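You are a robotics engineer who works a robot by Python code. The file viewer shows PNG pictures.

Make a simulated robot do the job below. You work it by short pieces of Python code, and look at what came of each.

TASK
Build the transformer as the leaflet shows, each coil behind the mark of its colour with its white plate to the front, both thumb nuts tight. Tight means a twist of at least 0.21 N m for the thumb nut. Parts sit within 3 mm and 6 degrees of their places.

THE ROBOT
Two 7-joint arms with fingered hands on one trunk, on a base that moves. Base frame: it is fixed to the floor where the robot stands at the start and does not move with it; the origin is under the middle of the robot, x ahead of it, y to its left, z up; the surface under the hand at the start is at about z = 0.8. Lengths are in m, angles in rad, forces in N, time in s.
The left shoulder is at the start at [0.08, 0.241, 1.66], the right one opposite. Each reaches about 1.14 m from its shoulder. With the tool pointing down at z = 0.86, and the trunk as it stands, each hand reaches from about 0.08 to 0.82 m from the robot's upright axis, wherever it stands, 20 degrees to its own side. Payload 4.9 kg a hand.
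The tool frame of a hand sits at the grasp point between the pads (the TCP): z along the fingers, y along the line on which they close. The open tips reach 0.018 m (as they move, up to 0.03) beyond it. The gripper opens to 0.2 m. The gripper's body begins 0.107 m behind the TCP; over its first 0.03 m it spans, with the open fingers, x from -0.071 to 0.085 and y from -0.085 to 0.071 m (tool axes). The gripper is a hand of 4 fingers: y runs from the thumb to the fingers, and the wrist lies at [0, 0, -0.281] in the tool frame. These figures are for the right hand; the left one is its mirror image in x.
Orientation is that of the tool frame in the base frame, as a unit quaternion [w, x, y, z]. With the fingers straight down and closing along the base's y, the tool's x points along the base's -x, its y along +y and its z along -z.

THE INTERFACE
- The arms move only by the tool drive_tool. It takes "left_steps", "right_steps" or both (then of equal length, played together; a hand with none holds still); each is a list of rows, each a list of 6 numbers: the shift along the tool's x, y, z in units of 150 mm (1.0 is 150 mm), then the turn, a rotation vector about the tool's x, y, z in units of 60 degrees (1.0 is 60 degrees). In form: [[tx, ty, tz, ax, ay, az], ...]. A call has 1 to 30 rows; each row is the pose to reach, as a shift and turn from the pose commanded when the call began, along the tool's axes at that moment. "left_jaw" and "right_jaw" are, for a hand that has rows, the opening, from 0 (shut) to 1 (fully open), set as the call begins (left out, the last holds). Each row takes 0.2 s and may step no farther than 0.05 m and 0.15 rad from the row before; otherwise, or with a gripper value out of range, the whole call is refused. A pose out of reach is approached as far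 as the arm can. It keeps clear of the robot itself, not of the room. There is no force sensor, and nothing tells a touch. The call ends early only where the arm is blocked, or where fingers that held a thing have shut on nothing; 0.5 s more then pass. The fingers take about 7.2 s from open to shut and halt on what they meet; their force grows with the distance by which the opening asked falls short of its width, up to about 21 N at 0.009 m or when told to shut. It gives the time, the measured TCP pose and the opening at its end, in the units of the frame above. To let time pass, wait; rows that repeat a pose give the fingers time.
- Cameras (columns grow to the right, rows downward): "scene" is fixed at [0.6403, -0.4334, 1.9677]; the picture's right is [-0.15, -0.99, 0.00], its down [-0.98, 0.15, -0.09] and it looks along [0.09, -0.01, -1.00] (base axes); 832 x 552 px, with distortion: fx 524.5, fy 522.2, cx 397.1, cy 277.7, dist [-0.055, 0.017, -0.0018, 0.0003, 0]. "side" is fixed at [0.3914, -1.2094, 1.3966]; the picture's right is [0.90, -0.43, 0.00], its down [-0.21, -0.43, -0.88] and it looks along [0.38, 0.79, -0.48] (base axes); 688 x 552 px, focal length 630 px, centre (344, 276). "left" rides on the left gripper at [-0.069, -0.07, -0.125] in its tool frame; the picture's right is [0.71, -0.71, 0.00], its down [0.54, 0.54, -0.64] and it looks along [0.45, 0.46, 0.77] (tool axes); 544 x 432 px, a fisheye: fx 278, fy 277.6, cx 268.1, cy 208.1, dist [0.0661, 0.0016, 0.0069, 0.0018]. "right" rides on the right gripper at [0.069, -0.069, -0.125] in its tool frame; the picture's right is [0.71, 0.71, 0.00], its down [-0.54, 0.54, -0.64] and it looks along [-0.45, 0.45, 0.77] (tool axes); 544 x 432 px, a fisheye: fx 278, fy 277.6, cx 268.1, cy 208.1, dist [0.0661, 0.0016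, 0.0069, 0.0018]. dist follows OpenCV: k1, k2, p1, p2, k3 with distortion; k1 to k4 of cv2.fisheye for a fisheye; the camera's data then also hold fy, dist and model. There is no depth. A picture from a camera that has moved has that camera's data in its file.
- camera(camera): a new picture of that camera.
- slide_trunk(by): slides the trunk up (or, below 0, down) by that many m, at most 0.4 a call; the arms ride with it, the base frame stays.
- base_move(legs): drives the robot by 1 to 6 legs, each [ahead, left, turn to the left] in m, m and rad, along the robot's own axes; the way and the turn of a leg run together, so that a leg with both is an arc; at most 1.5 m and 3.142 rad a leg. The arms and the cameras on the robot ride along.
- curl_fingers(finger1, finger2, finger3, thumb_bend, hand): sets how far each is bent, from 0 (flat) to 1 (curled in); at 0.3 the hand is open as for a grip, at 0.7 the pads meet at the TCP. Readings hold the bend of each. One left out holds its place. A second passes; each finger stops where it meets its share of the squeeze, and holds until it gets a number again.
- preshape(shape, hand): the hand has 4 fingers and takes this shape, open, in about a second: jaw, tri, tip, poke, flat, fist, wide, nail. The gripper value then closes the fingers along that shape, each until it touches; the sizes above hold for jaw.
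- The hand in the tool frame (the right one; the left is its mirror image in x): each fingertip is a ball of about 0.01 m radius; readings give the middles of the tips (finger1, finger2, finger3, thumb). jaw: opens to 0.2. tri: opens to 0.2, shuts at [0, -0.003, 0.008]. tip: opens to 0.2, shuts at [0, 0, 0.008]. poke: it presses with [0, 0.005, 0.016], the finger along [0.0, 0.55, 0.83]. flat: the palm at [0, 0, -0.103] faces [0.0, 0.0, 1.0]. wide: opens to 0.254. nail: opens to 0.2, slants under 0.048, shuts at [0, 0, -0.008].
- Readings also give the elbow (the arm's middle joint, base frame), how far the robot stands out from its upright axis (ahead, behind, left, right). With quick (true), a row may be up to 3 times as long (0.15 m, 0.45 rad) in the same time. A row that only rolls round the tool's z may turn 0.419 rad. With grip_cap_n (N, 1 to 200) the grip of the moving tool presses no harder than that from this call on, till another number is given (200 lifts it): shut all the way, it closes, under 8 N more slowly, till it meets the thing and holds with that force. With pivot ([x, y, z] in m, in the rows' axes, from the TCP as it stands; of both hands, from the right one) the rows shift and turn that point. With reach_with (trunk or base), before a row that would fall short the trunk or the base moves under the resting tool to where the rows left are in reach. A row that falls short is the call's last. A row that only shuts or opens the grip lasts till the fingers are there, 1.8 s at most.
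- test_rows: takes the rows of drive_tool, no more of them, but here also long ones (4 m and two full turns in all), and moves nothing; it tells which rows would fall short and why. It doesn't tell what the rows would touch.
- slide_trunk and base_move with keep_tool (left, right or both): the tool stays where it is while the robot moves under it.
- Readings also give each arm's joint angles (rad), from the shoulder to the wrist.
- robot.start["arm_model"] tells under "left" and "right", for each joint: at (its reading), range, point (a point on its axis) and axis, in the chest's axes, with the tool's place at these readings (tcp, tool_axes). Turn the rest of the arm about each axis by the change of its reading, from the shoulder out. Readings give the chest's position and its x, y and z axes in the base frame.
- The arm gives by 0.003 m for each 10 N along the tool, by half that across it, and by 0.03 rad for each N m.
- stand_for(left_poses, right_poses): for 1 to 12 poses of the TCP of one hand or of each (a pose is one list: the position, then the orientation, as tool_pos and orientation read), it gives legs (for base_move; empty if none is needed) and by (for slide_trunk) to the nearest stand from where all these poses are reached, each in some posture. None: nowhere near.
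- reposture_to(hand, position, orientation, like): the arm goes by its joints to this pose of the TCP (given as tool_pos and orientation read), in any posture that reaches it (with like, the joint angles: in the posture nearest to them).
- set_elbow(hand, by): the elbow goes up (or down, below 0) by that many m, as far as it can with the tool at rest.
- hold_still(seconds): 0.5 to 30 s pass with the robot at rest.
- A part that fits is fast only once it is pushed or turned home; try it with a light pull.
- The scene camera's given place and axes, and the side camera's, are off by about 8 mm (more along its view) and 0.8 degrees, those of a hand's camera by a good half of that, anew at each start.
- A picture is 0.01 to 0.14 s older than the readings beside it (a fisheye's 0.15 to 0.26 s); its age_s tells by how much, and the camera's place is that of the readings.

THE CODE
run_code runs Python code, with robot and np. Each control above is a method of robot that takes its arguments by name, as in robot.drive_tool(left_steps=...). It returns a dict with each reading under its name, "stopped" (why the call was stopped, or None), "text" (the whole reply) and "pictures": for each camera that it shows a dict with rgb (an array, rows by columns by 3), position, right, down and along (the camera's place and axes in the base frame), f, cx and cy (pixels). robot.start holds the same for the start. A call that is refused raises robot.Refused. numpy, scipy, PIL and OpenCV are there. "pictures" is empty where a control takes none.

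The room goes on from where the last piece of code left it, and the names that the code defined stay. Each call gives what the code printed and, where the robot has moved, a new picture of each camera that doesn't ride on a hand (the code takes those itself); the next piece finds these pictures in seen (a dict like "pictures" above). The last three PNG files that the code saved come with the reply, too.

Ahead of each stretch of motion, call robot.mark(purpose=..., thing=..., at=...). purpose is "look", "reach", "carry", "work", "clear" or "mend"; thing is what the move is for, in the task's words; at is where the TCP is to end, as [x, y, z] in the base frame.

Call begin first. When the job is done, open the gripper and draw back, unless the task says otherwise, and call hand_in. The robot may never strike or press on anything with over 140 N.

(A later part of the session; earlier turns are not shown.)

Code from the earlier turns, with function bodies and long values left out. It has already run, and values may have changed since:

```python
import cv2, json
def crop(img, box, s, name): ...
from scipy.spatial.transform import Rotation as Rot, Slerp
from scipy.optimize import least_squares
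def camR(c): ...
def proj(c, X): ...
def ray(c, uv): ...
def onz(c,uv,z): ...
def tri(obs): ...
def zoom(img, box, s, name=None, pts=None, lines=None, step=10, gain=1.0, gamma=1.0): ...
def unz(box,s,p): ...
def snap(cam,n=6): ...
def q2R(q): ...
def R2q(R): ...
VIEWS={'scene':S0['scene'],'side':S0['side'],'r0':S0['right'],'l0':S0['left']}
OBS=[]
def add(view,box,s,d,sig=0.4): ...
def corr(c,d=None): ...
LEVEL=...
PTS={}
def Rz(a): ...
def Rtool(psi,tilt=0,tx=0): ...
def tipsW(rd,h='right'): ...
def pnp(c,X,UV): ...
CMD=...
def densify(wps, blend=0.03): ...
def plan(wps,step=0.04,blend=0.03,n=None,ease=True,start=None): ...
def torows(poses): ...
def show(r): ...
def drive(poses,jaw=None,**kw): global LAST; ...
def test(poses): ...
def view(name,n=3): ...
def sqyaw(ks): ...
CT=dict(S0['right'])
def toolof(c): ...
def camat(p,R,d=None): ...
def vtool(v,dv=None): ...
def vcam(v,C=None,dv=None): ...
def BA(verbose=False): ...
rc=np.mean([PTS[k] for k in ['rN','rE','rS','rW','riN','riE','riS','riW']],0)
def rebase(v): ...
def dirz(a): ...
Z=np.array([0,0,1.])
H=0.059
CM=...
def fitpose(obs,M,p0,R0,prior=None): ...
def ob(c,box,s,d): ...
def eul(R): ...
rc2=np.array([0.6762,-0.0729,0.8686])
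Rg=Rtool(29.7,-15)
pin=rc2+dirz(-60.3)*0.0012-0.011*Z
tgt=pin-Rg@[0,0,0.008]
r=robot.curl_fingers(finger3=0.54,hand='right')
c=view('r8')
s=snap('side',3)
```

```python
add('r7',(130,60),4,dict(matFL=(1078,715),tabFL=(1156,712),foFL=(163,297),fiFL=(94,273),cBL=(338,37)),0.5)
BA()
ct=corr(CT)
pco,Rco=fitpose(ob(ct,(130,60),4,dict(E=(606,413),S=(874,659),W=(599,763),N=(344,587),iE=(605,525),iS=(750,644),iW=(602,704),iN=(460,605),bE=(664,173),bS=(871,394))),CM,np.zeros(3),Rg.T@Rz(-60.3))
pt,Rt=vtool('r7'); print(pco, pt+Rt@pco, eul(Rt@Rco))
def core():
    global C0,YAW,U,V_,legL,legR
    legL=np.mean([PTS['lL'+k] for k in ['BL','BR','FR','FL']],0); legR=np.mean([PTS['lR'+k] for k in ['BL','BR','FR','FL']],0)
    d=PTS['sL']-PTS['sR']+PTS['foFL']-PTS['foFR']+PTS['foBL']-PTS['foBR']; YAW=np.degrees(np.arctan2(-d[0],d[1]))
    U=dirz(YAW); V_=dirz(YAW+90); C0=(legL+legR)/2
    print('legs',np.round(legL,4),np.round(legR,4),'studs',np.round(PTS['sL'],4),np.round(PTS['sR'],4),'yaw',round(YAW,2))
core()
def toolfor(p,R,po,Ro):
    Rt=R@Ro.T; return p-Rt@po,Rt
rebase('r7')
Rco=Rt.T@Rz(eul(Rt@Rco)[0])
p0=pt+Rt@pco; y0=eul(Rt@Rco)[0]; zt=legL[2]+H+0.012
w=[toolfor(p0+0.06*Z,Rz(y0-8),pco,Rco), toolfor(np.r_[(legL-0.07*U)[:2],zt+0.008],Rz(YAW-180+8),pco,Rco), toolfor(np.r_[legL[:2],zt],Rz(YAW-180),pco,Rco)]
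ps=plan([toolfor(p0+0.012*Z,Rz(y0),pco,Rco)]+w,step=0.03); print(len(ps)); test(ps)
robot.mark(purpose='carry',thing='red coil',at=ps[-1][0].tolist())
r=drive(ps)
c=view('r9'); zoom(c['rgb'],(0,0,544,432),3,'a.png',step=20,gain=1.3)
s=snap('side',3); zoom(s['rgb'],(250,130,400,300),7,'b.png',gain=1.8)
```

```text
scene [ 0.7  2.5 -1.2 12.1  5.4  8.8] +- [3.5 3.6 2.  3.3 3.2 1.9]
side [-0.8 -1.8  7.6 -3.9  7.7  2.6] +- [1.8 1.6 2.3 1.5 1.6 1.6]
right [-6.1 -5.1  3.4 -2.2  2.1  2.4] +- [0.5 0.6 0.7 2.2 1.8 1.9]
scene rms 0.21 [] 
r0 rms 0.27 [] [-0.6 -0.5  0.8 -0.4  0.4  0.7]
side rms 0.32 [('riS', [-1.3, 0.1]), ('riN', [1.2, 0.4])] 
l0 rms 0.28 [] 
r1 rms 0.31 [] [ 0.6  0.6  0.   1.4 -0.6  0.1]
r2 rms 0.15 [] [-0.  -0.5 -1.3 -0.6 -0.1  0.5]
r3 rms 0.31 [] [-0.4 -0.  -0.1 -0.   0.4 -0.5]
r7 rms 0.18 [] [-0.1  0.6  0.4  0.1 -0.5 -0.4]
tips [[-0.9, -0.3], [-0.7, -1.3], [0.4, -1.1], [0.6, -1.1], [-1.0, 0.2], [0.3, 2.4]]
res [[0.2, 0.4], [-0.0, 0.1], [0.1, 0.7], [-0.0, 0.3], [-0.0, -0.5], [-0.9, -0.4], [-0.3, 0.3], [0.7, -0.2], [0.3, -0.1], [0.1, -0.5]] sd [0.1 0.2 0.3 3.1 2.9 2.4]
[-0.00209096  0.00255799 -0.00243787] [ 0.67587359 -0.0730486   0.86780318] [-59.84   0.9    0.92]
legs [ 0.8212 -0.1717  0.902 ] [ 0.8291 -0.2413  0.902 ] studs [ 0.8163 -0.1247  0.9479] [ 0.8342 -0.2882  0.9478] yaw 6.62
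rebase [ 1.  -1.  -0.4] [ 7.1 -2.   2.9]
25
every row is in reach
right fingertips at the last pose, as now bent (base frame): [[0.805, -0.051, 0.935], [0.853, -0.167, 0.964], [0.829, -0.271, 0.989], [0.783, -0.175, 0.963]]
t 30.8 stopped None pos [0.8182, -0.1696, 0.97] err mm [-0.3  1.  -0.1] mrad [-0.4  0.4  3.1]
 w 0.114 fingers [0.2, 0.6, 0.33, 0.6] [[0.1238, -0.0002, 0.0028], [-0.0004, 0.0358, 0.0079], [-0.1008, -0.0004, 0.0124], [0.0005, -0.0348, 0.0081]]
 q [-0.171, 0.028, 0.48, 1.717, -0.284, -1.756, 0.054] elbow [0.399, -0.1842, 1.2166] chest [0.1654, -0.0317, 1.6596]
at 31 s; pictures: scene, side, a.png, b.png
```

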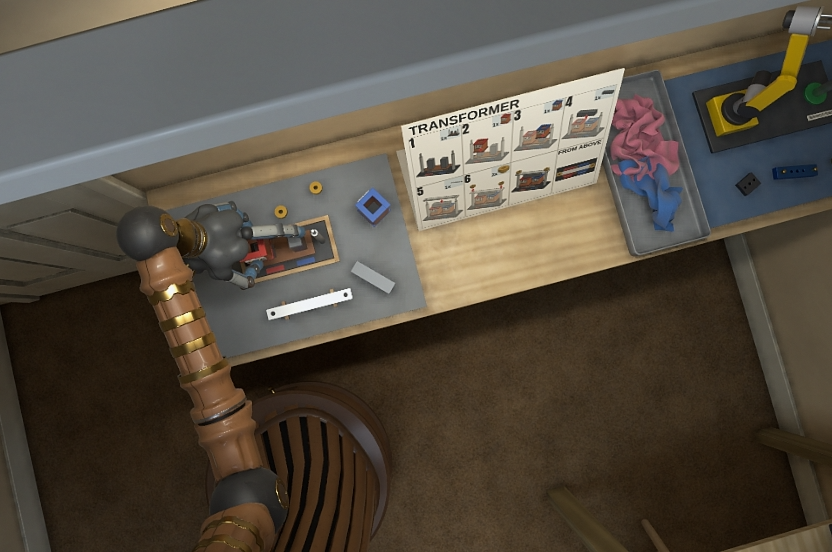

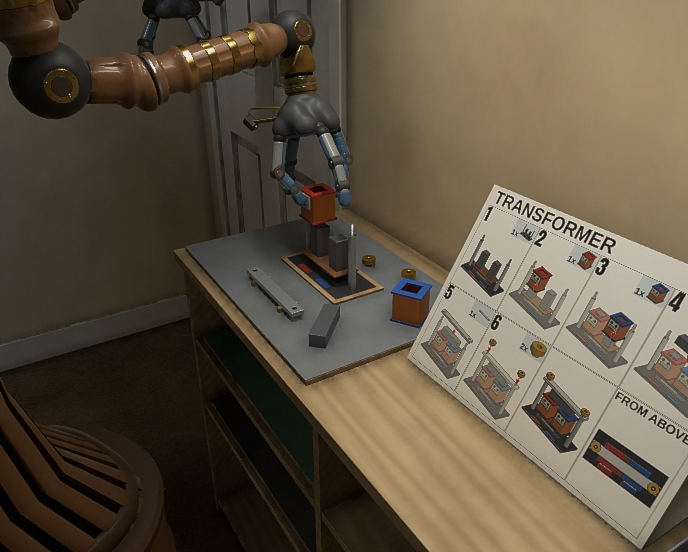

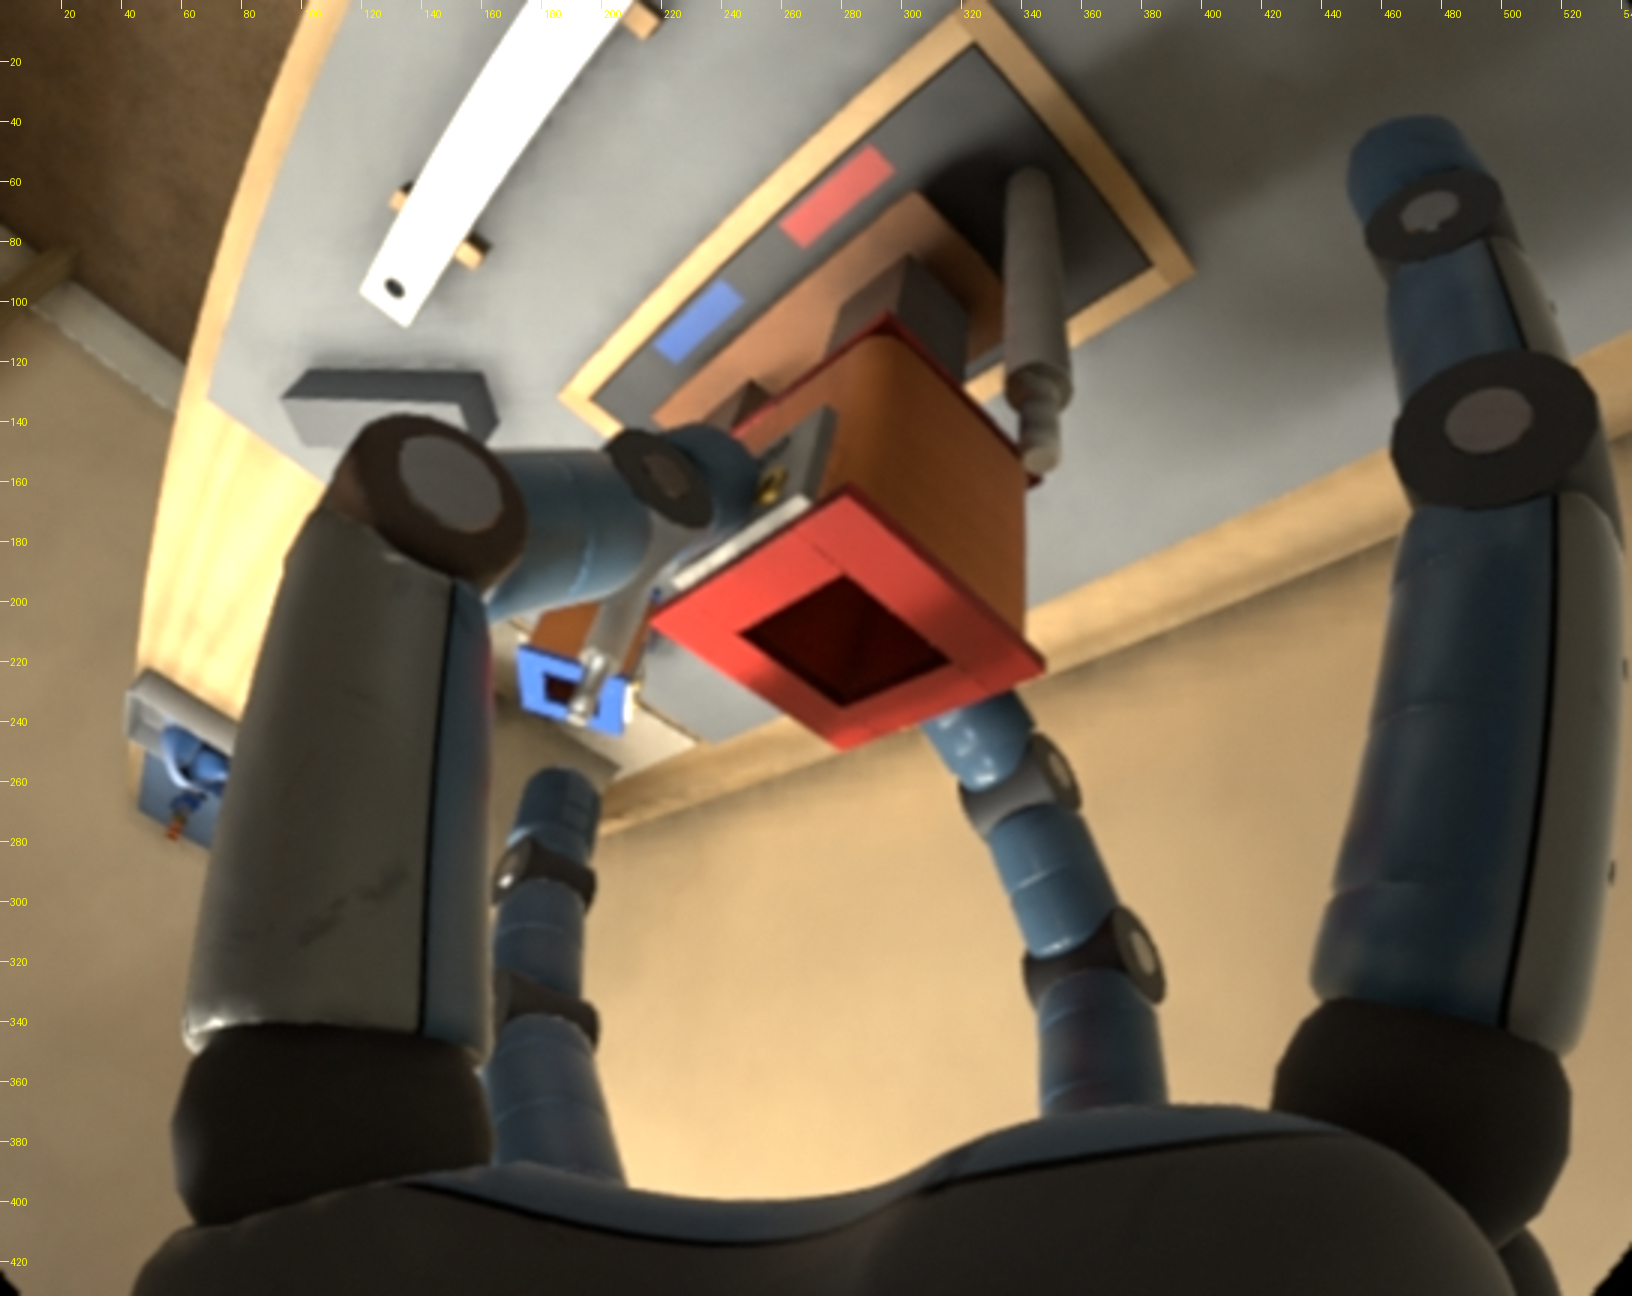

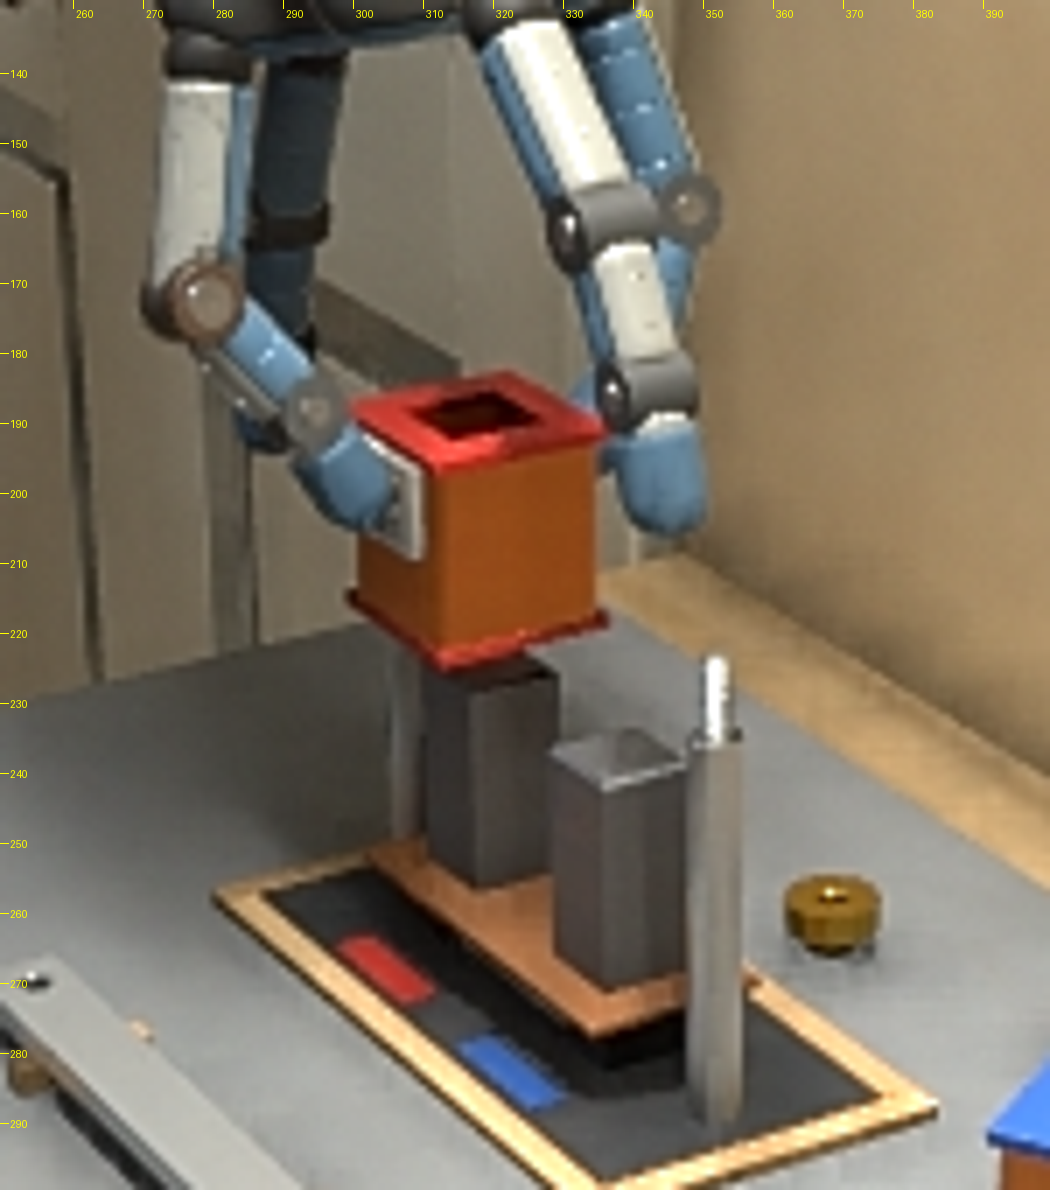

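```python
r=robot.curl_fingers(finger3=0.55,hand='right'); LAST=r; show(r)
c=view('r9'); zoom(c['rgb'],(170,0,410,260),5,'a.png',step=20,gain=1.3,gamma=0.85)
S9=snap('side',3); zoom(S9['rgb'],(280,165,365,285),10,'b.png',gain=1.8)
T9=snap('scene',3); zoom(T9['rgb'],(215,205,345,295),10,'c.png',gain=1.4)
```

```text
t 31.7 stopped None pos [0.8176, -0.1694, 0.9705] err mm [-0.9  1.2  0.4] mrad [-1.7 -1.1  3.3]
 w 0.114 fingers [0.2, 0.6, 0.41, 0.6] [[0.1238, -0.0002, 0.0028], [-0.0004, 0.0358, 0.0079], [-0.0809, -0.0008, 0.0151], [0.0005, -0.0348, 0.0081]]
 q [-0.173, 0.028, 0.478, 1.717, -0.284, -1.754, 0.054] elbow [0.3992, -0.1868, 1.215] chest [0.165, -0.0319, 1.6596]
at 32 s; pictures: scene, side, a.png, b.png, c.png
```

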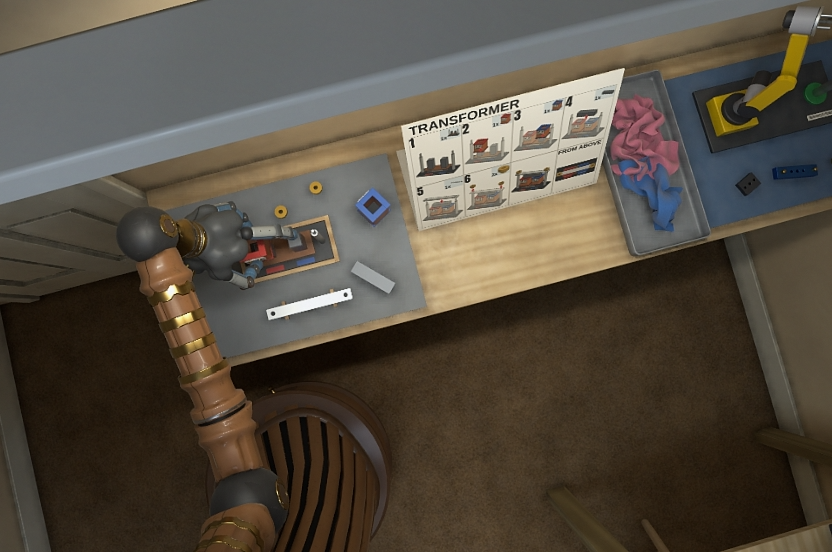

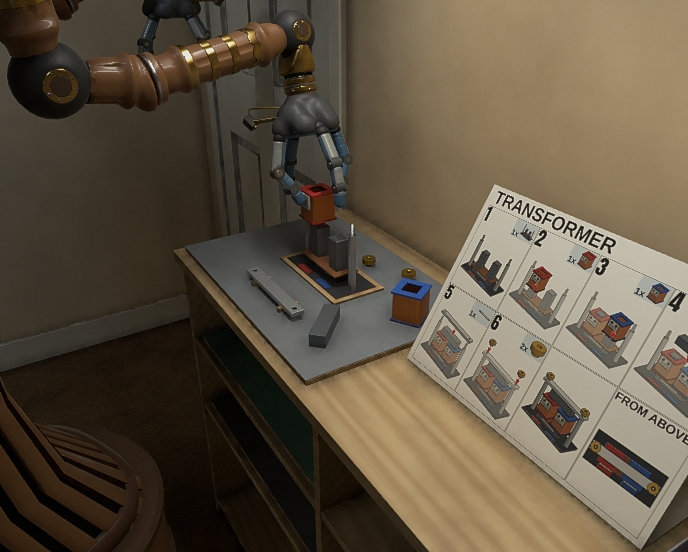

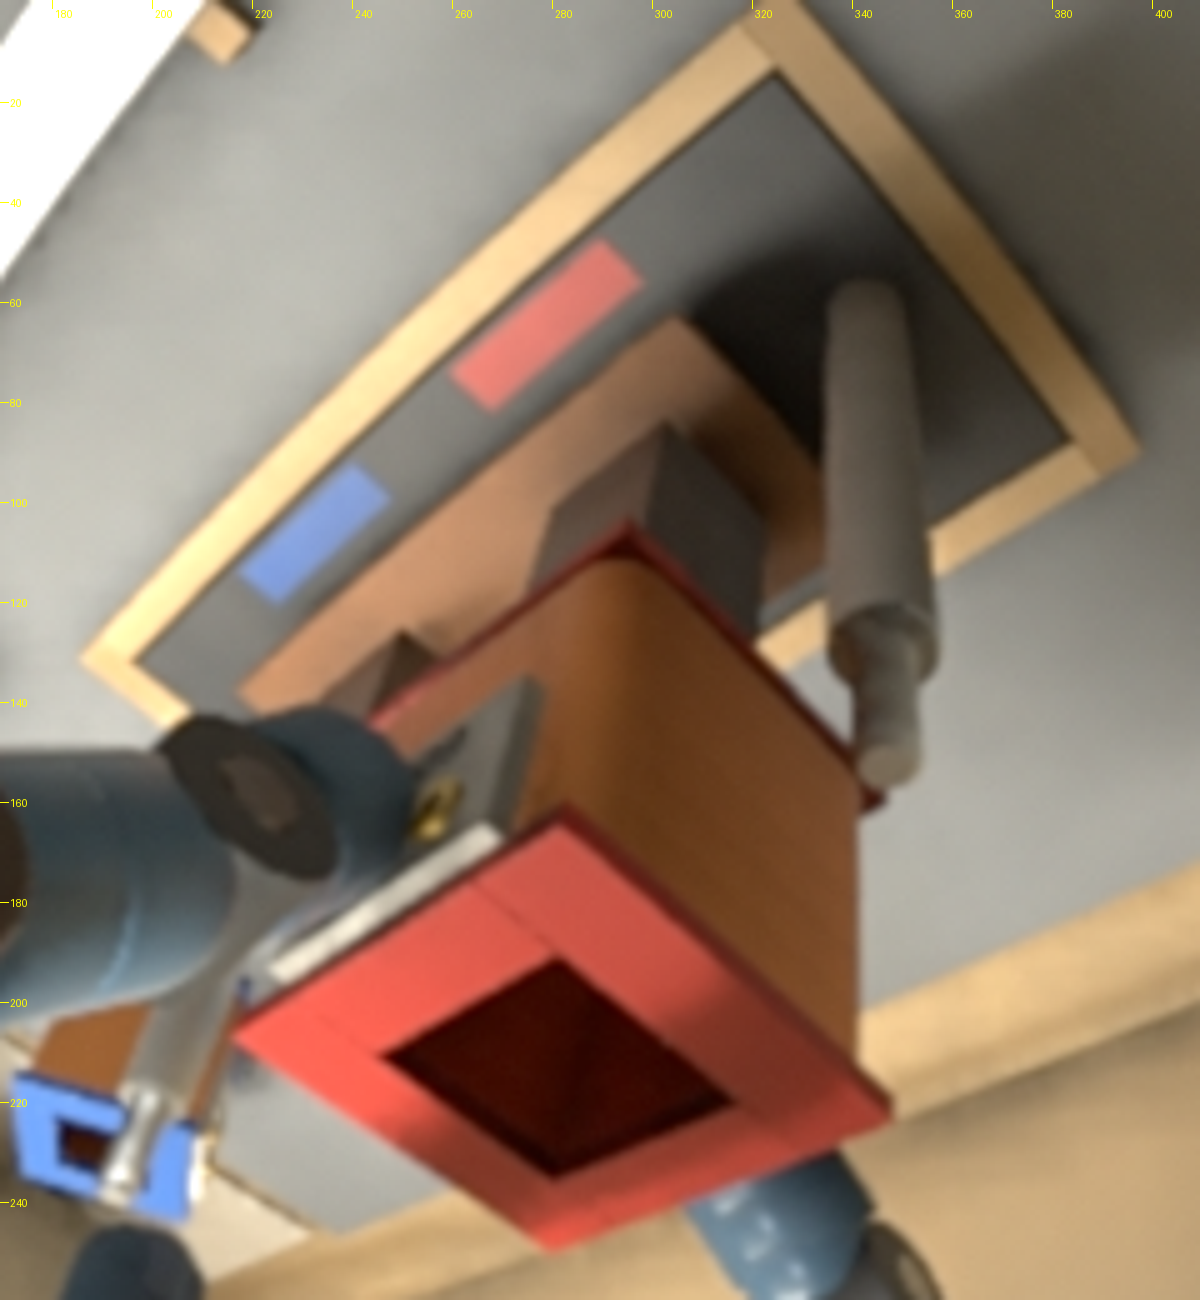

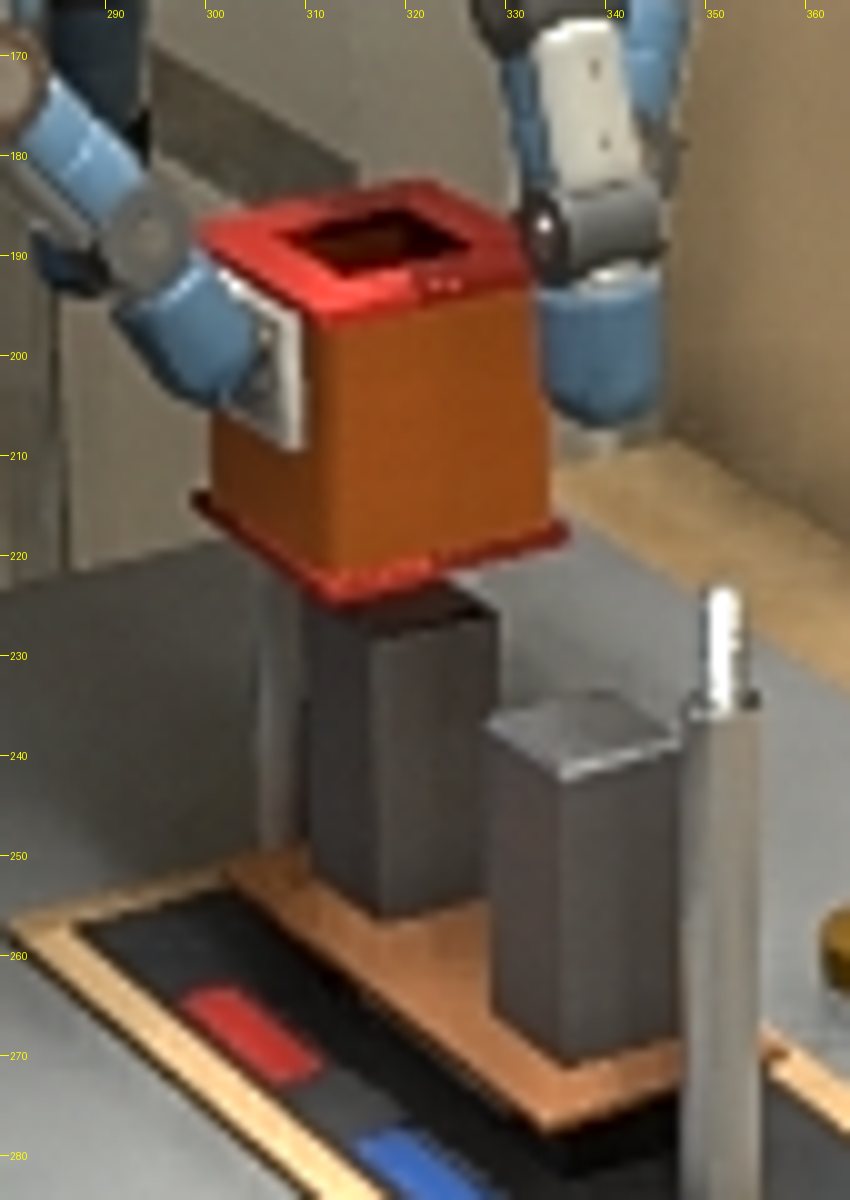

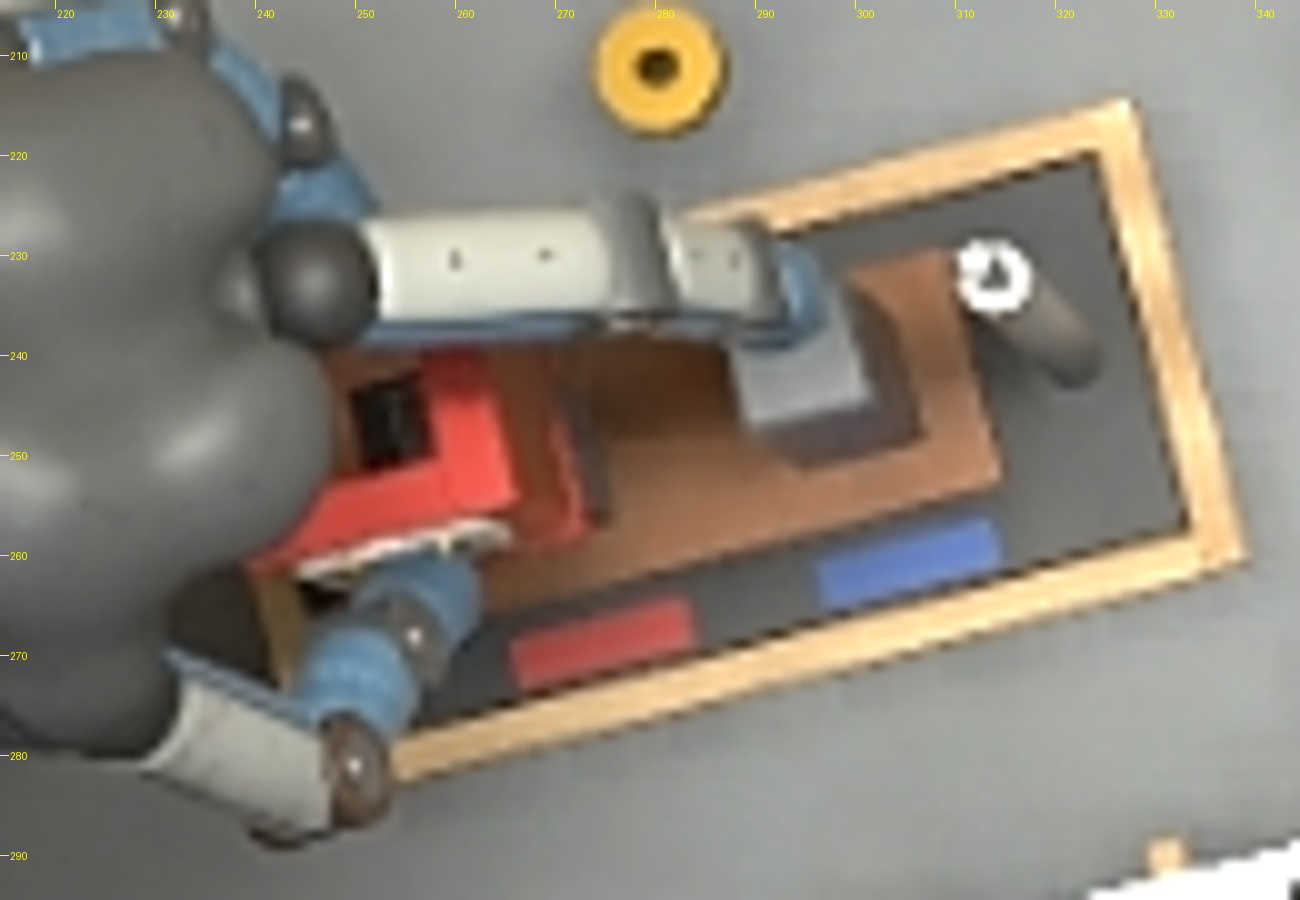

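```python
for i in range(2):
    r=robot.curl_fingers(finger3=0.56,hand='right'); LAST=r; show(r)
    if r['right_bend'][2]>=0.545: break
add('r9',(170,0),5,dict(fiFL=(776,68),foFR=(78,660),fiFR=(133,662),foBL=(1142,455),fiBL=(1073,441),pFL=(677,316),pFR=(235,692),mr=(546,326),mb=(315,534),lLbFL=(666,421),lLbFR=(551,508),sL=(887,765),sR=(118,1196),bW=(183,1222),bS=(12,1076),bE=(24,1176)),0.4)
OBS[:]=[o for o in OBS if not(o[0]=='r9' and o[1] in('bW',))]
add('r9',(170,0),5,dict(bN=(183,1222)),0.5)
add('r9',(0,0),3,dict(hR=(394,288),matFR=(206,398)),0.8)
LEVEL[0].append('fiBL')
BA(); core()
o=ob(vcam('r9'),(170,0),5,dict(E=(559,821),S=(894,1120),W=(552,1254),N=(229,1036),iE=(557,957),iS=(738,1103),iW=(553,1180),iN=(377,1057),bE=(629,520)))
p,R=fitpose(o,CM,np.r_[legL[:2],zt],Rz(YAW-180)); print(p,eul(R),'bottom off',np.round((p+R@[0,0,-H]-legL)@np.c_[U,V_,Z]*1000,1))
o2=ob(vcam('side'),(280,165),10,dict(N=(321,310),S=(420,180),iE=(280,235),iN=(343,275),iW=(476,246),iS=(405,208),bN=(335,607),bW=(571,541),bE=(192,508)))+ob(vcam('scene'),(215,205),10,dict(N=(519,501),iN=(437,456),E=(248,572)))
p,R=fitpose(o+o2,CM,np.r_[legL[:2],zt],Rz(YAW-180)); print(p,eul(R),'bottom off',np.round((p+R@[0,0,-H]-legL)@np.c_[U,V_,Z]*1000,1))
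c=view('r10'); zoom(c['rgb'],(170,0,410,300),4,'a.png',step=20,gain=1.3,gamma=0.85,pts=[proj(vcam('r9'),p+R@CM[k])[0] for k in CM])
```

```text
t 32.6 stopped None pos [0.8177, -0.1694, 0.9704] err mm [-0.8  1.2  0.3] mrad [-0.4  0.4  3.1]
 w 0.114 fingers [0.2, 0.6, 0.49, 0.6] [[0.1238, -0.0002, 0.0028], [-0.0004, 0.0358, 0.0079], [-0.0597, -0.0003, 0.0139], [0.0005, -0.0348, 0.0081]]
 q [-0.173, 0.028, 0.478, 1.717, -0.284, -1.754, 0.054] elbow [0.3992, -0.1868, 1.215] chest [0.1652, -0.0318, 1.6596]
t 33.5 stopped None pos [0.8177, -0.1694, 0.9705] err mm [-0.8  1.2  0.4] mrad [-0.4  0.4  3.1]
 w 0.114 fingers [0.2, 0.6, 0.52, 0.6] [[0.1238, -0.0002, 0.0028], [-0.0004, 0.0358, 0.0079], [-0.0516, 0.0001, 0.0127], [0.0005, -0.0348, 0.0081]]
 q [-0.173, 0.028, 0.478, 1.717, -0.284, -1.754, 0.054] elbow [0.3992, -0.1868, 1.215] chest [0.1652, -0.0318, 1.6596]
scene [ 0.4  2.  -1.2 12.5  4.6  8.6] +- [3.2 3.3 1.9 2.9 2.8 1.8]
side [-1.1 -1.9  6.9 -3.7  7.3  2.6] +- [1.7 1.6 2.2 1.5 1.5 1.5]
right [-5.8 -5.3  2.7 -1.5  3.8  2.6] +- [0.4 0.5 0.5 1.6 1.6 1.6]
scene rms 0.2 [] 
r0 rms 0.28 [] [-0.6 -0.5  0.6 -0.5  1.2  0.9]
side rms 0.32 [('riS', [-1.3, 0.2]), ('riN', [1.2, 0.5])] 
l0 rms 0.28 [] 
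r1 rms 0.31 [] [ 0.6  0.6 -0.2  1.3  0.   0.3]
r2 rms 0.2 [] [ 0.  -0.6 -1.5 -0.7  0.1  0.3]
r3 rms 0.31 [] [-0.3 -0.2 -0.2 -0.1  0.4 -0.6]
r7 rms 0.16 [] [-0.   0.5  0.3  0.1 -0.5 -0.4]
r9 rms 0.25 [] [-0.3  0.6  0.9 -1.9 -0.5 -0.2]
tips [[-0.5, -0.5], [-0.9, -1.3], [1.1, -0.1], [-0.0, -0.3], [-1.1, 0.2], [0.6, 3.0]]
legs [ 0.821  -0.1726  0.9023] [ 0.8289 -0.242   0.9023] studs [ 0.8159 -0.1258  0.9482] [ 0.8347 -0.2884  0.9481] yaw 6.66
res [[0.1, -0.0], [-0.2, 0.4], [-0.2, 0.5], [0.6, 0.4], [0.1, -0.4], [-0.8, -0.2], [-0.0, 0.2], [0.6, 0.0], [-0.1, -0.8]] sd [0.2 0.2 0.2 3.5 3.5 3. ]
[ 0.8199191  -0.16949145  0.97294447] [-173.19    0.44    1.04] bottom off [-0.3  2.2 11.7]
res [[0.1, -0.2], [0.4, 0.7], [-0.1, 0.8], [-0.0, 0.5], [0.0, -0.3], [-0.4, 0.1], [-0.0, 0.5], [0.3, 0.2], [-0.0, -1.7], [-0.2, 0.4], [0.7, -0.4], [-0.9, 0.1], [0.3, 0.5], [0.3, 0.4], [-0.2, -0.1], [-0.4, 0.5], [0.7, 0.9], [0.2, 1.2], [-0.1, -0.1], [0.1, -0.2], [-0.0, 0.1]] sd [0.1 0.1 0.1 3.2 2.9 2.7]
[ 0.81910919 -0.16865143  0.97399119] [-173.19    0.29    0.92] bottom off [-1.2  3.2 12.7]
at 34 s; pictures: scene, side, a.png
```

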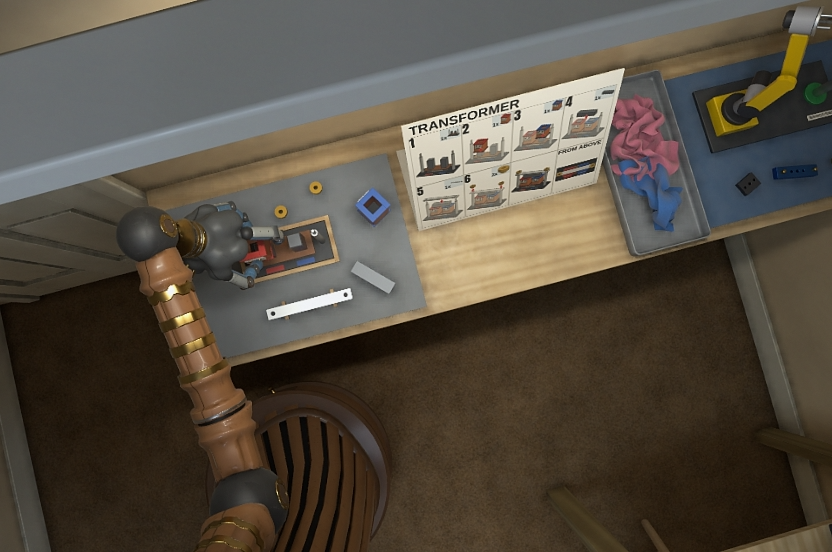

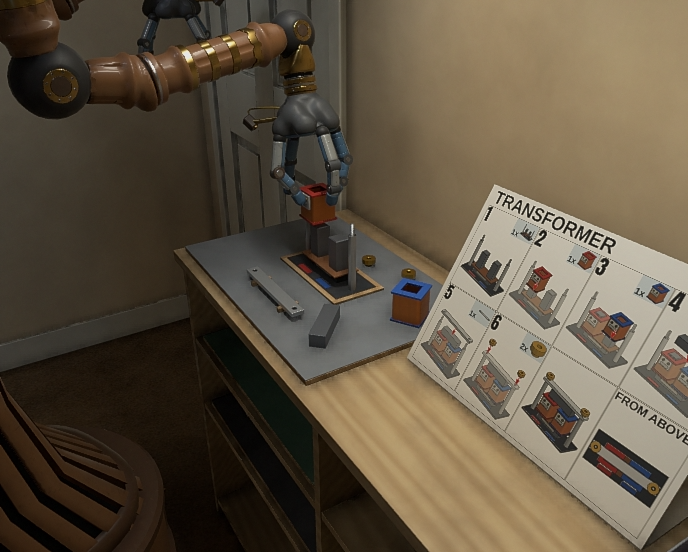

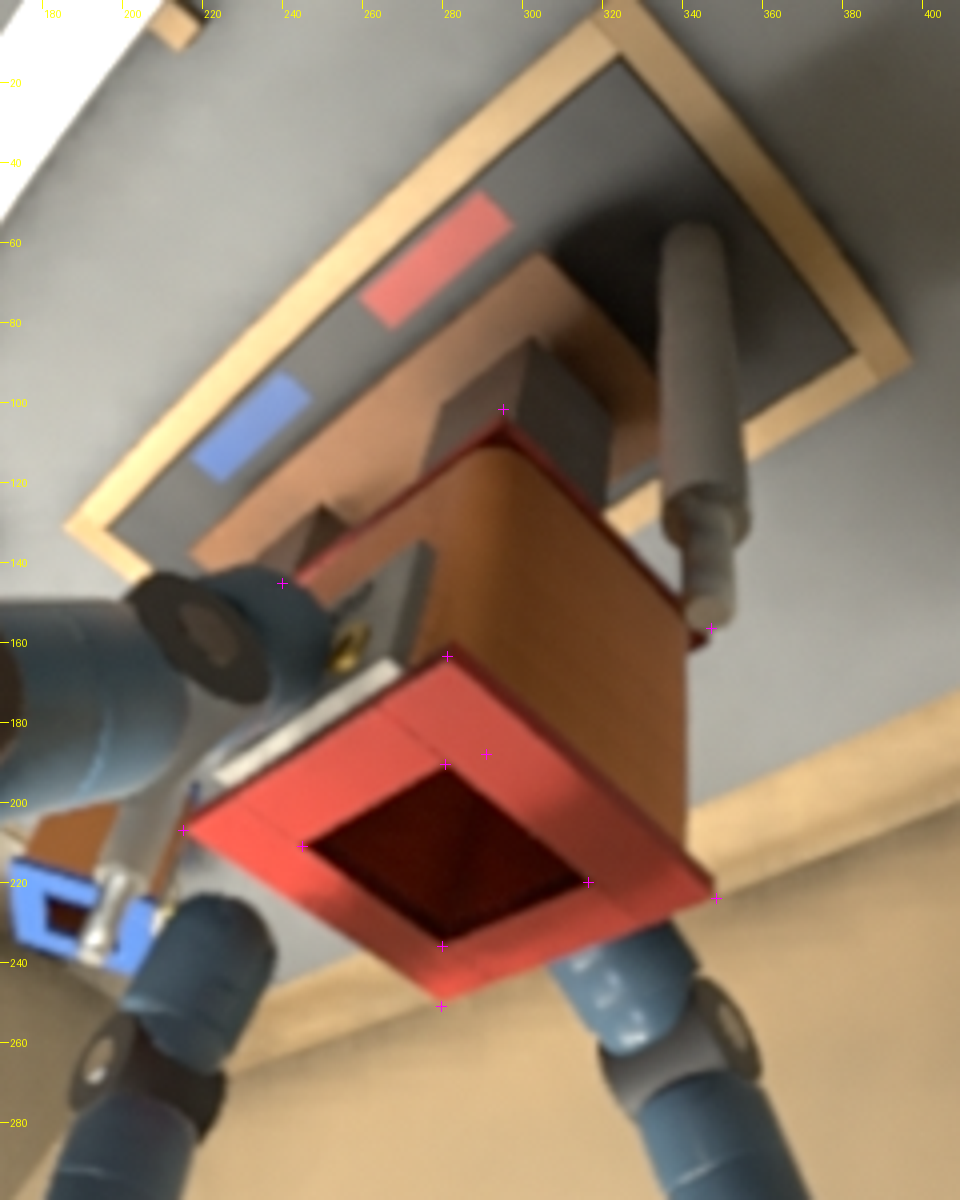

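```python
r=robot.curl_fingers(finger3=0.595,hand='right'); LAST=r; show(r)
def mkCM(a_,b_,H): return dict(N=[a_,a_,0],E=[a_,-a_,0],S=[-a_,-a_,0],W=[-a_,a_,0],iN=[b_,b_,0],iE=[b_,-b_,0],iS=[-b_,-b_,0],iW=[-b_,b_,0],bN=[a_,a_,-H],bE=[a_,-a_,-H],bS=[-a_,-a_,-H],bW=[-a_,a_,-H])
oA=[(vcam(v),k[1:],uv) for v,k,uv,s_ in OBS if k in ['rN','rE','rS','rW','riN','riE','riS','riW']]+ob(vcam('r2'),(170,0),5,dict(bE=(636,319),bS=(845,548)))+ob(vcam('side'),(170,220),8,dict(bE=(463,402),bN=(609,319),bS=(303,349)))
def f(x):
    M=mkCM(*x[:3]); RA=Rz(x[6]*1000); RB=Rot.from_rotvec(x[10:13]).as_matrix()@Rz(YAW-180)
    return np.concatenate([proj(c,x[3:6]+RA@M[k])[0]-uv for c,k,uv in oA]+[proj(c,x[7:10]+RB@M[k])[0]-uv for c,k,uv in o+o2])
s=least_squares(f,np.r_[.027,.0143,.059,rc,-0.057,p,0,0,0],x_scale=.001); x=s.x
print(x[:3]*[2,2,1],x[3:7],np.sqrt(np.mean(s.fun**2)))
a_,b_,H=x[:3]; CM=mkCM(a_,b_,H); p=x[7:10]; R=Rot.from_rotvec(x[10:13]).as_matrix()@Rz(YAW-180)
B=np.c_[U,V_,Z]
print(p,eul(R),'bottom off',np.round((p+R@[0,0,-H]-legL)@B*1000,1))
for k in ['lLBL','lLBR','lLFR','lLFL','lLbFL','lLbFR','lRBL','lRBR','lRFR','lRFL','sL','sR','shL','shR','pFL','pFR','foFL','foFR','foBL','foBR','fiFL','fiFR','fiBL','fiBR','mr','mb']: print(k,np.round((PTS[k]-C0)@B*1000,1))
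```

```text
t 34.4 stopped None pos [0.8177, -0.1694, 0.9705] err mm [-0.8  1.2  0.4] mrad [-0.4  0.4  3.1]
 w 0.114 fingers [0.2, 0.6, 0.59, 0.6] [[0.1238, -0.0002, 0.0028], [-0.0004, 0.0358, 0.0079], [-0.0381, 0.0002, 0.0092], [0.0005, -0.0348, 0.0081]]
 q [-0.173, 0.028, 0.478, 1.717, -0.284, -1.754, 0.054] elbow [0.3992, -0.1868, 1.215] chest [0.1652, -0.0318, 1.6596]
[0.05393965 0.0285396  0.0569572 ] [ 0.65788534 -0.07189084  0.8691887  -0.05690596] 0.3580792341916608
[ 0.81908461 -0.16864316  0.97386242] [-173.2     0.1     0.68] bottom off [-1.4  3.5 14.6]
lLBL [13.7 48.1  0.1]
lLBR [13.6 21.4 -0. ]
lLFR [-13.4  21.6  -0.1]
lLFL [-13.5  48.6  -0.1]
lLbFL [-12.8  48.6 -61.4]
lLbFR [-13.3  21.1 -61.3]
lRBL [ 13.1 -22.    0. ]
lRBR [ 13.1 -48.3  -0. ]
lRFR [-13.2 -47.9   0. ]
lRFL [-13.3 -21.5   0. ]
sL [ 0.5 82.1 46. ]
sR [  0.3 -81.6  45.8]
shL [ 0.5 81.8 23.8]
shR [  0.  -81.6  23.8]
pFL [-26.3  62.8 -61.5]
pFR [-26.6 -63.1 -61.6]
foFL [-53.9 107.4 -86.1]
foFR [ -53.8 -108.   -86.1]
foBL [ 54.2 107.3 -86.1]
foBR [  54.3 -107.7  -86.1]
fiFL [-43.2  97.8 -86.1]
fiFR [-43.7 -96.9 -86. ]
fiBL [ 44.2  97.8 -86.1]
fiBR [ 43.8 -97.2 -86.1]
mr [-35.   35.  -85.1]
mb [-35.  -34.7 -85.4]
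at 34 s; pictures: scene, side
```

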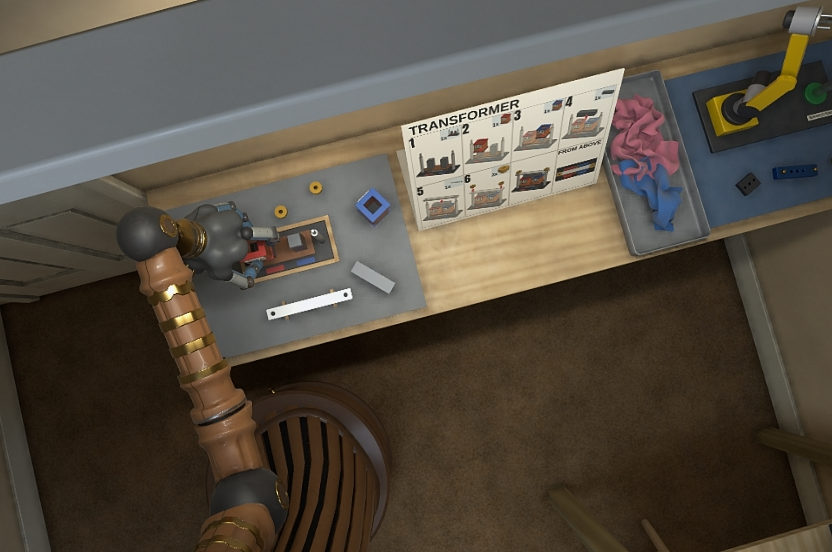

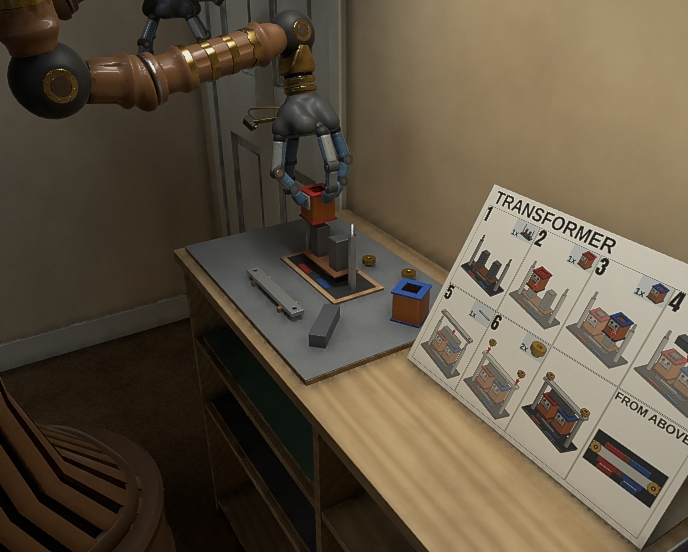

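```python
def track(c0,c1,pts,w=11):
    a=np.clip(c0['rgb'][...,0],0,255).astype(np.uint8); b=np.clip(c1['rgb'][...,0],0,255).astype(np.uint8)
    out=[]
    for q in pts:
        T=cv2.getRectSubPix(c0['rgb'].astype(np.float32),(w,w),tuple(map(float,q))); S=cv2.getRectSubPix(c1['rgb'].astype(np.float32),(w+24,w+24),tuple(map(float,q)))
        T=cv2.resize(T,None,fx=5,fy=5,interpolation=cv2.INTER_CUBIC); S=cv2.resize(S,None,fx=5,fy=5,interpolation=cv2.INTER_CUBIC)
        m=cv2.matchTemplate(S,T,cv2.TM_CCOEFF_NORMED); _,mx,_,l=cv2.minMaxLoc(m); out.append(np.array(l)/5-12)
    return np.array(out)
cp=[uv for c_,k,uv in o if k.startswith('i')]
c=view('r10'); d=track(VIEWS['r9'],c,cp); print(d.round(1).tolist())
if np.abs(d).max()<0.7:
    rebase('r9')
    R=Rot.from_rotvec(x[10:13]*0.7).as_matrix()@Rz(YAW-180)
    pb=legL+B@[-0.0012,0.0033,0.0146]
    pbo=CMD[1].T@(pb-CMD[0]); Rco=CMD[1].T@R
    T=lambda dz: toolfor(legL+dz*Z,Rz(YAW-180),pbo,Rco)
    robot.mark(purpose='carry',thing='red coil',at=T(-0.0615)[0].tolist())
    r=drive([T(0.009),T(0.004),T(0.0),T(-0.004),T(-0.008)])
    c=view('r11'); print(track(VIEWS['r9'],c,cp).round(1).tolist())
    zoom(c['rgb'],(170,0,410,300),4,'a.png',step=20,gain=1.3,gamma=0.85)
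    s=snap('side',3); zoom(s['rgb'],(280,165,365,285),8,'b.png',gain=1.8,pts=[proj(vcam('side'),legL+(H-0.008)*Z+Rz(YAW-180)@CM[k])[0] for k in CM])
```

```text
[[0.0, 0.0], [-0.2, -0.2], [0.0, 0.0], [0.0, 0.0]]
rebase [-1.3  2.  -0. ] [ 1.4 -0.1  2.5]
t 35.9 stopped None pos [0.8209, -0.1724, 0.9477] err mm [ 2.  -0.2  0.3] mrad [-1.  -2.3 -6.2]
 w 0.114 fingers [0.2, 0.6, 0.59, 0.6] [[0.1238, -0.0002, 0.0028], [-0.0004, 0.0358, 0.0079], [-0.0381, 0.0002, 0.0092], [0.0005, -0.0348, 0.0081]]
 q [-0.162, 0.03, 0.483, 1.665, -0.274, -1.702, 0.065] elbow [0.4026, -0.1851, 1.2132] chest [0.1653, -0.0319, 1.6596]
[[0.0, 0.2], [0.0, -0.2], [0.2, 0.0], [0.0, 0.0]]
at 36 s; pictures: scene, side, a.png, b.png
```

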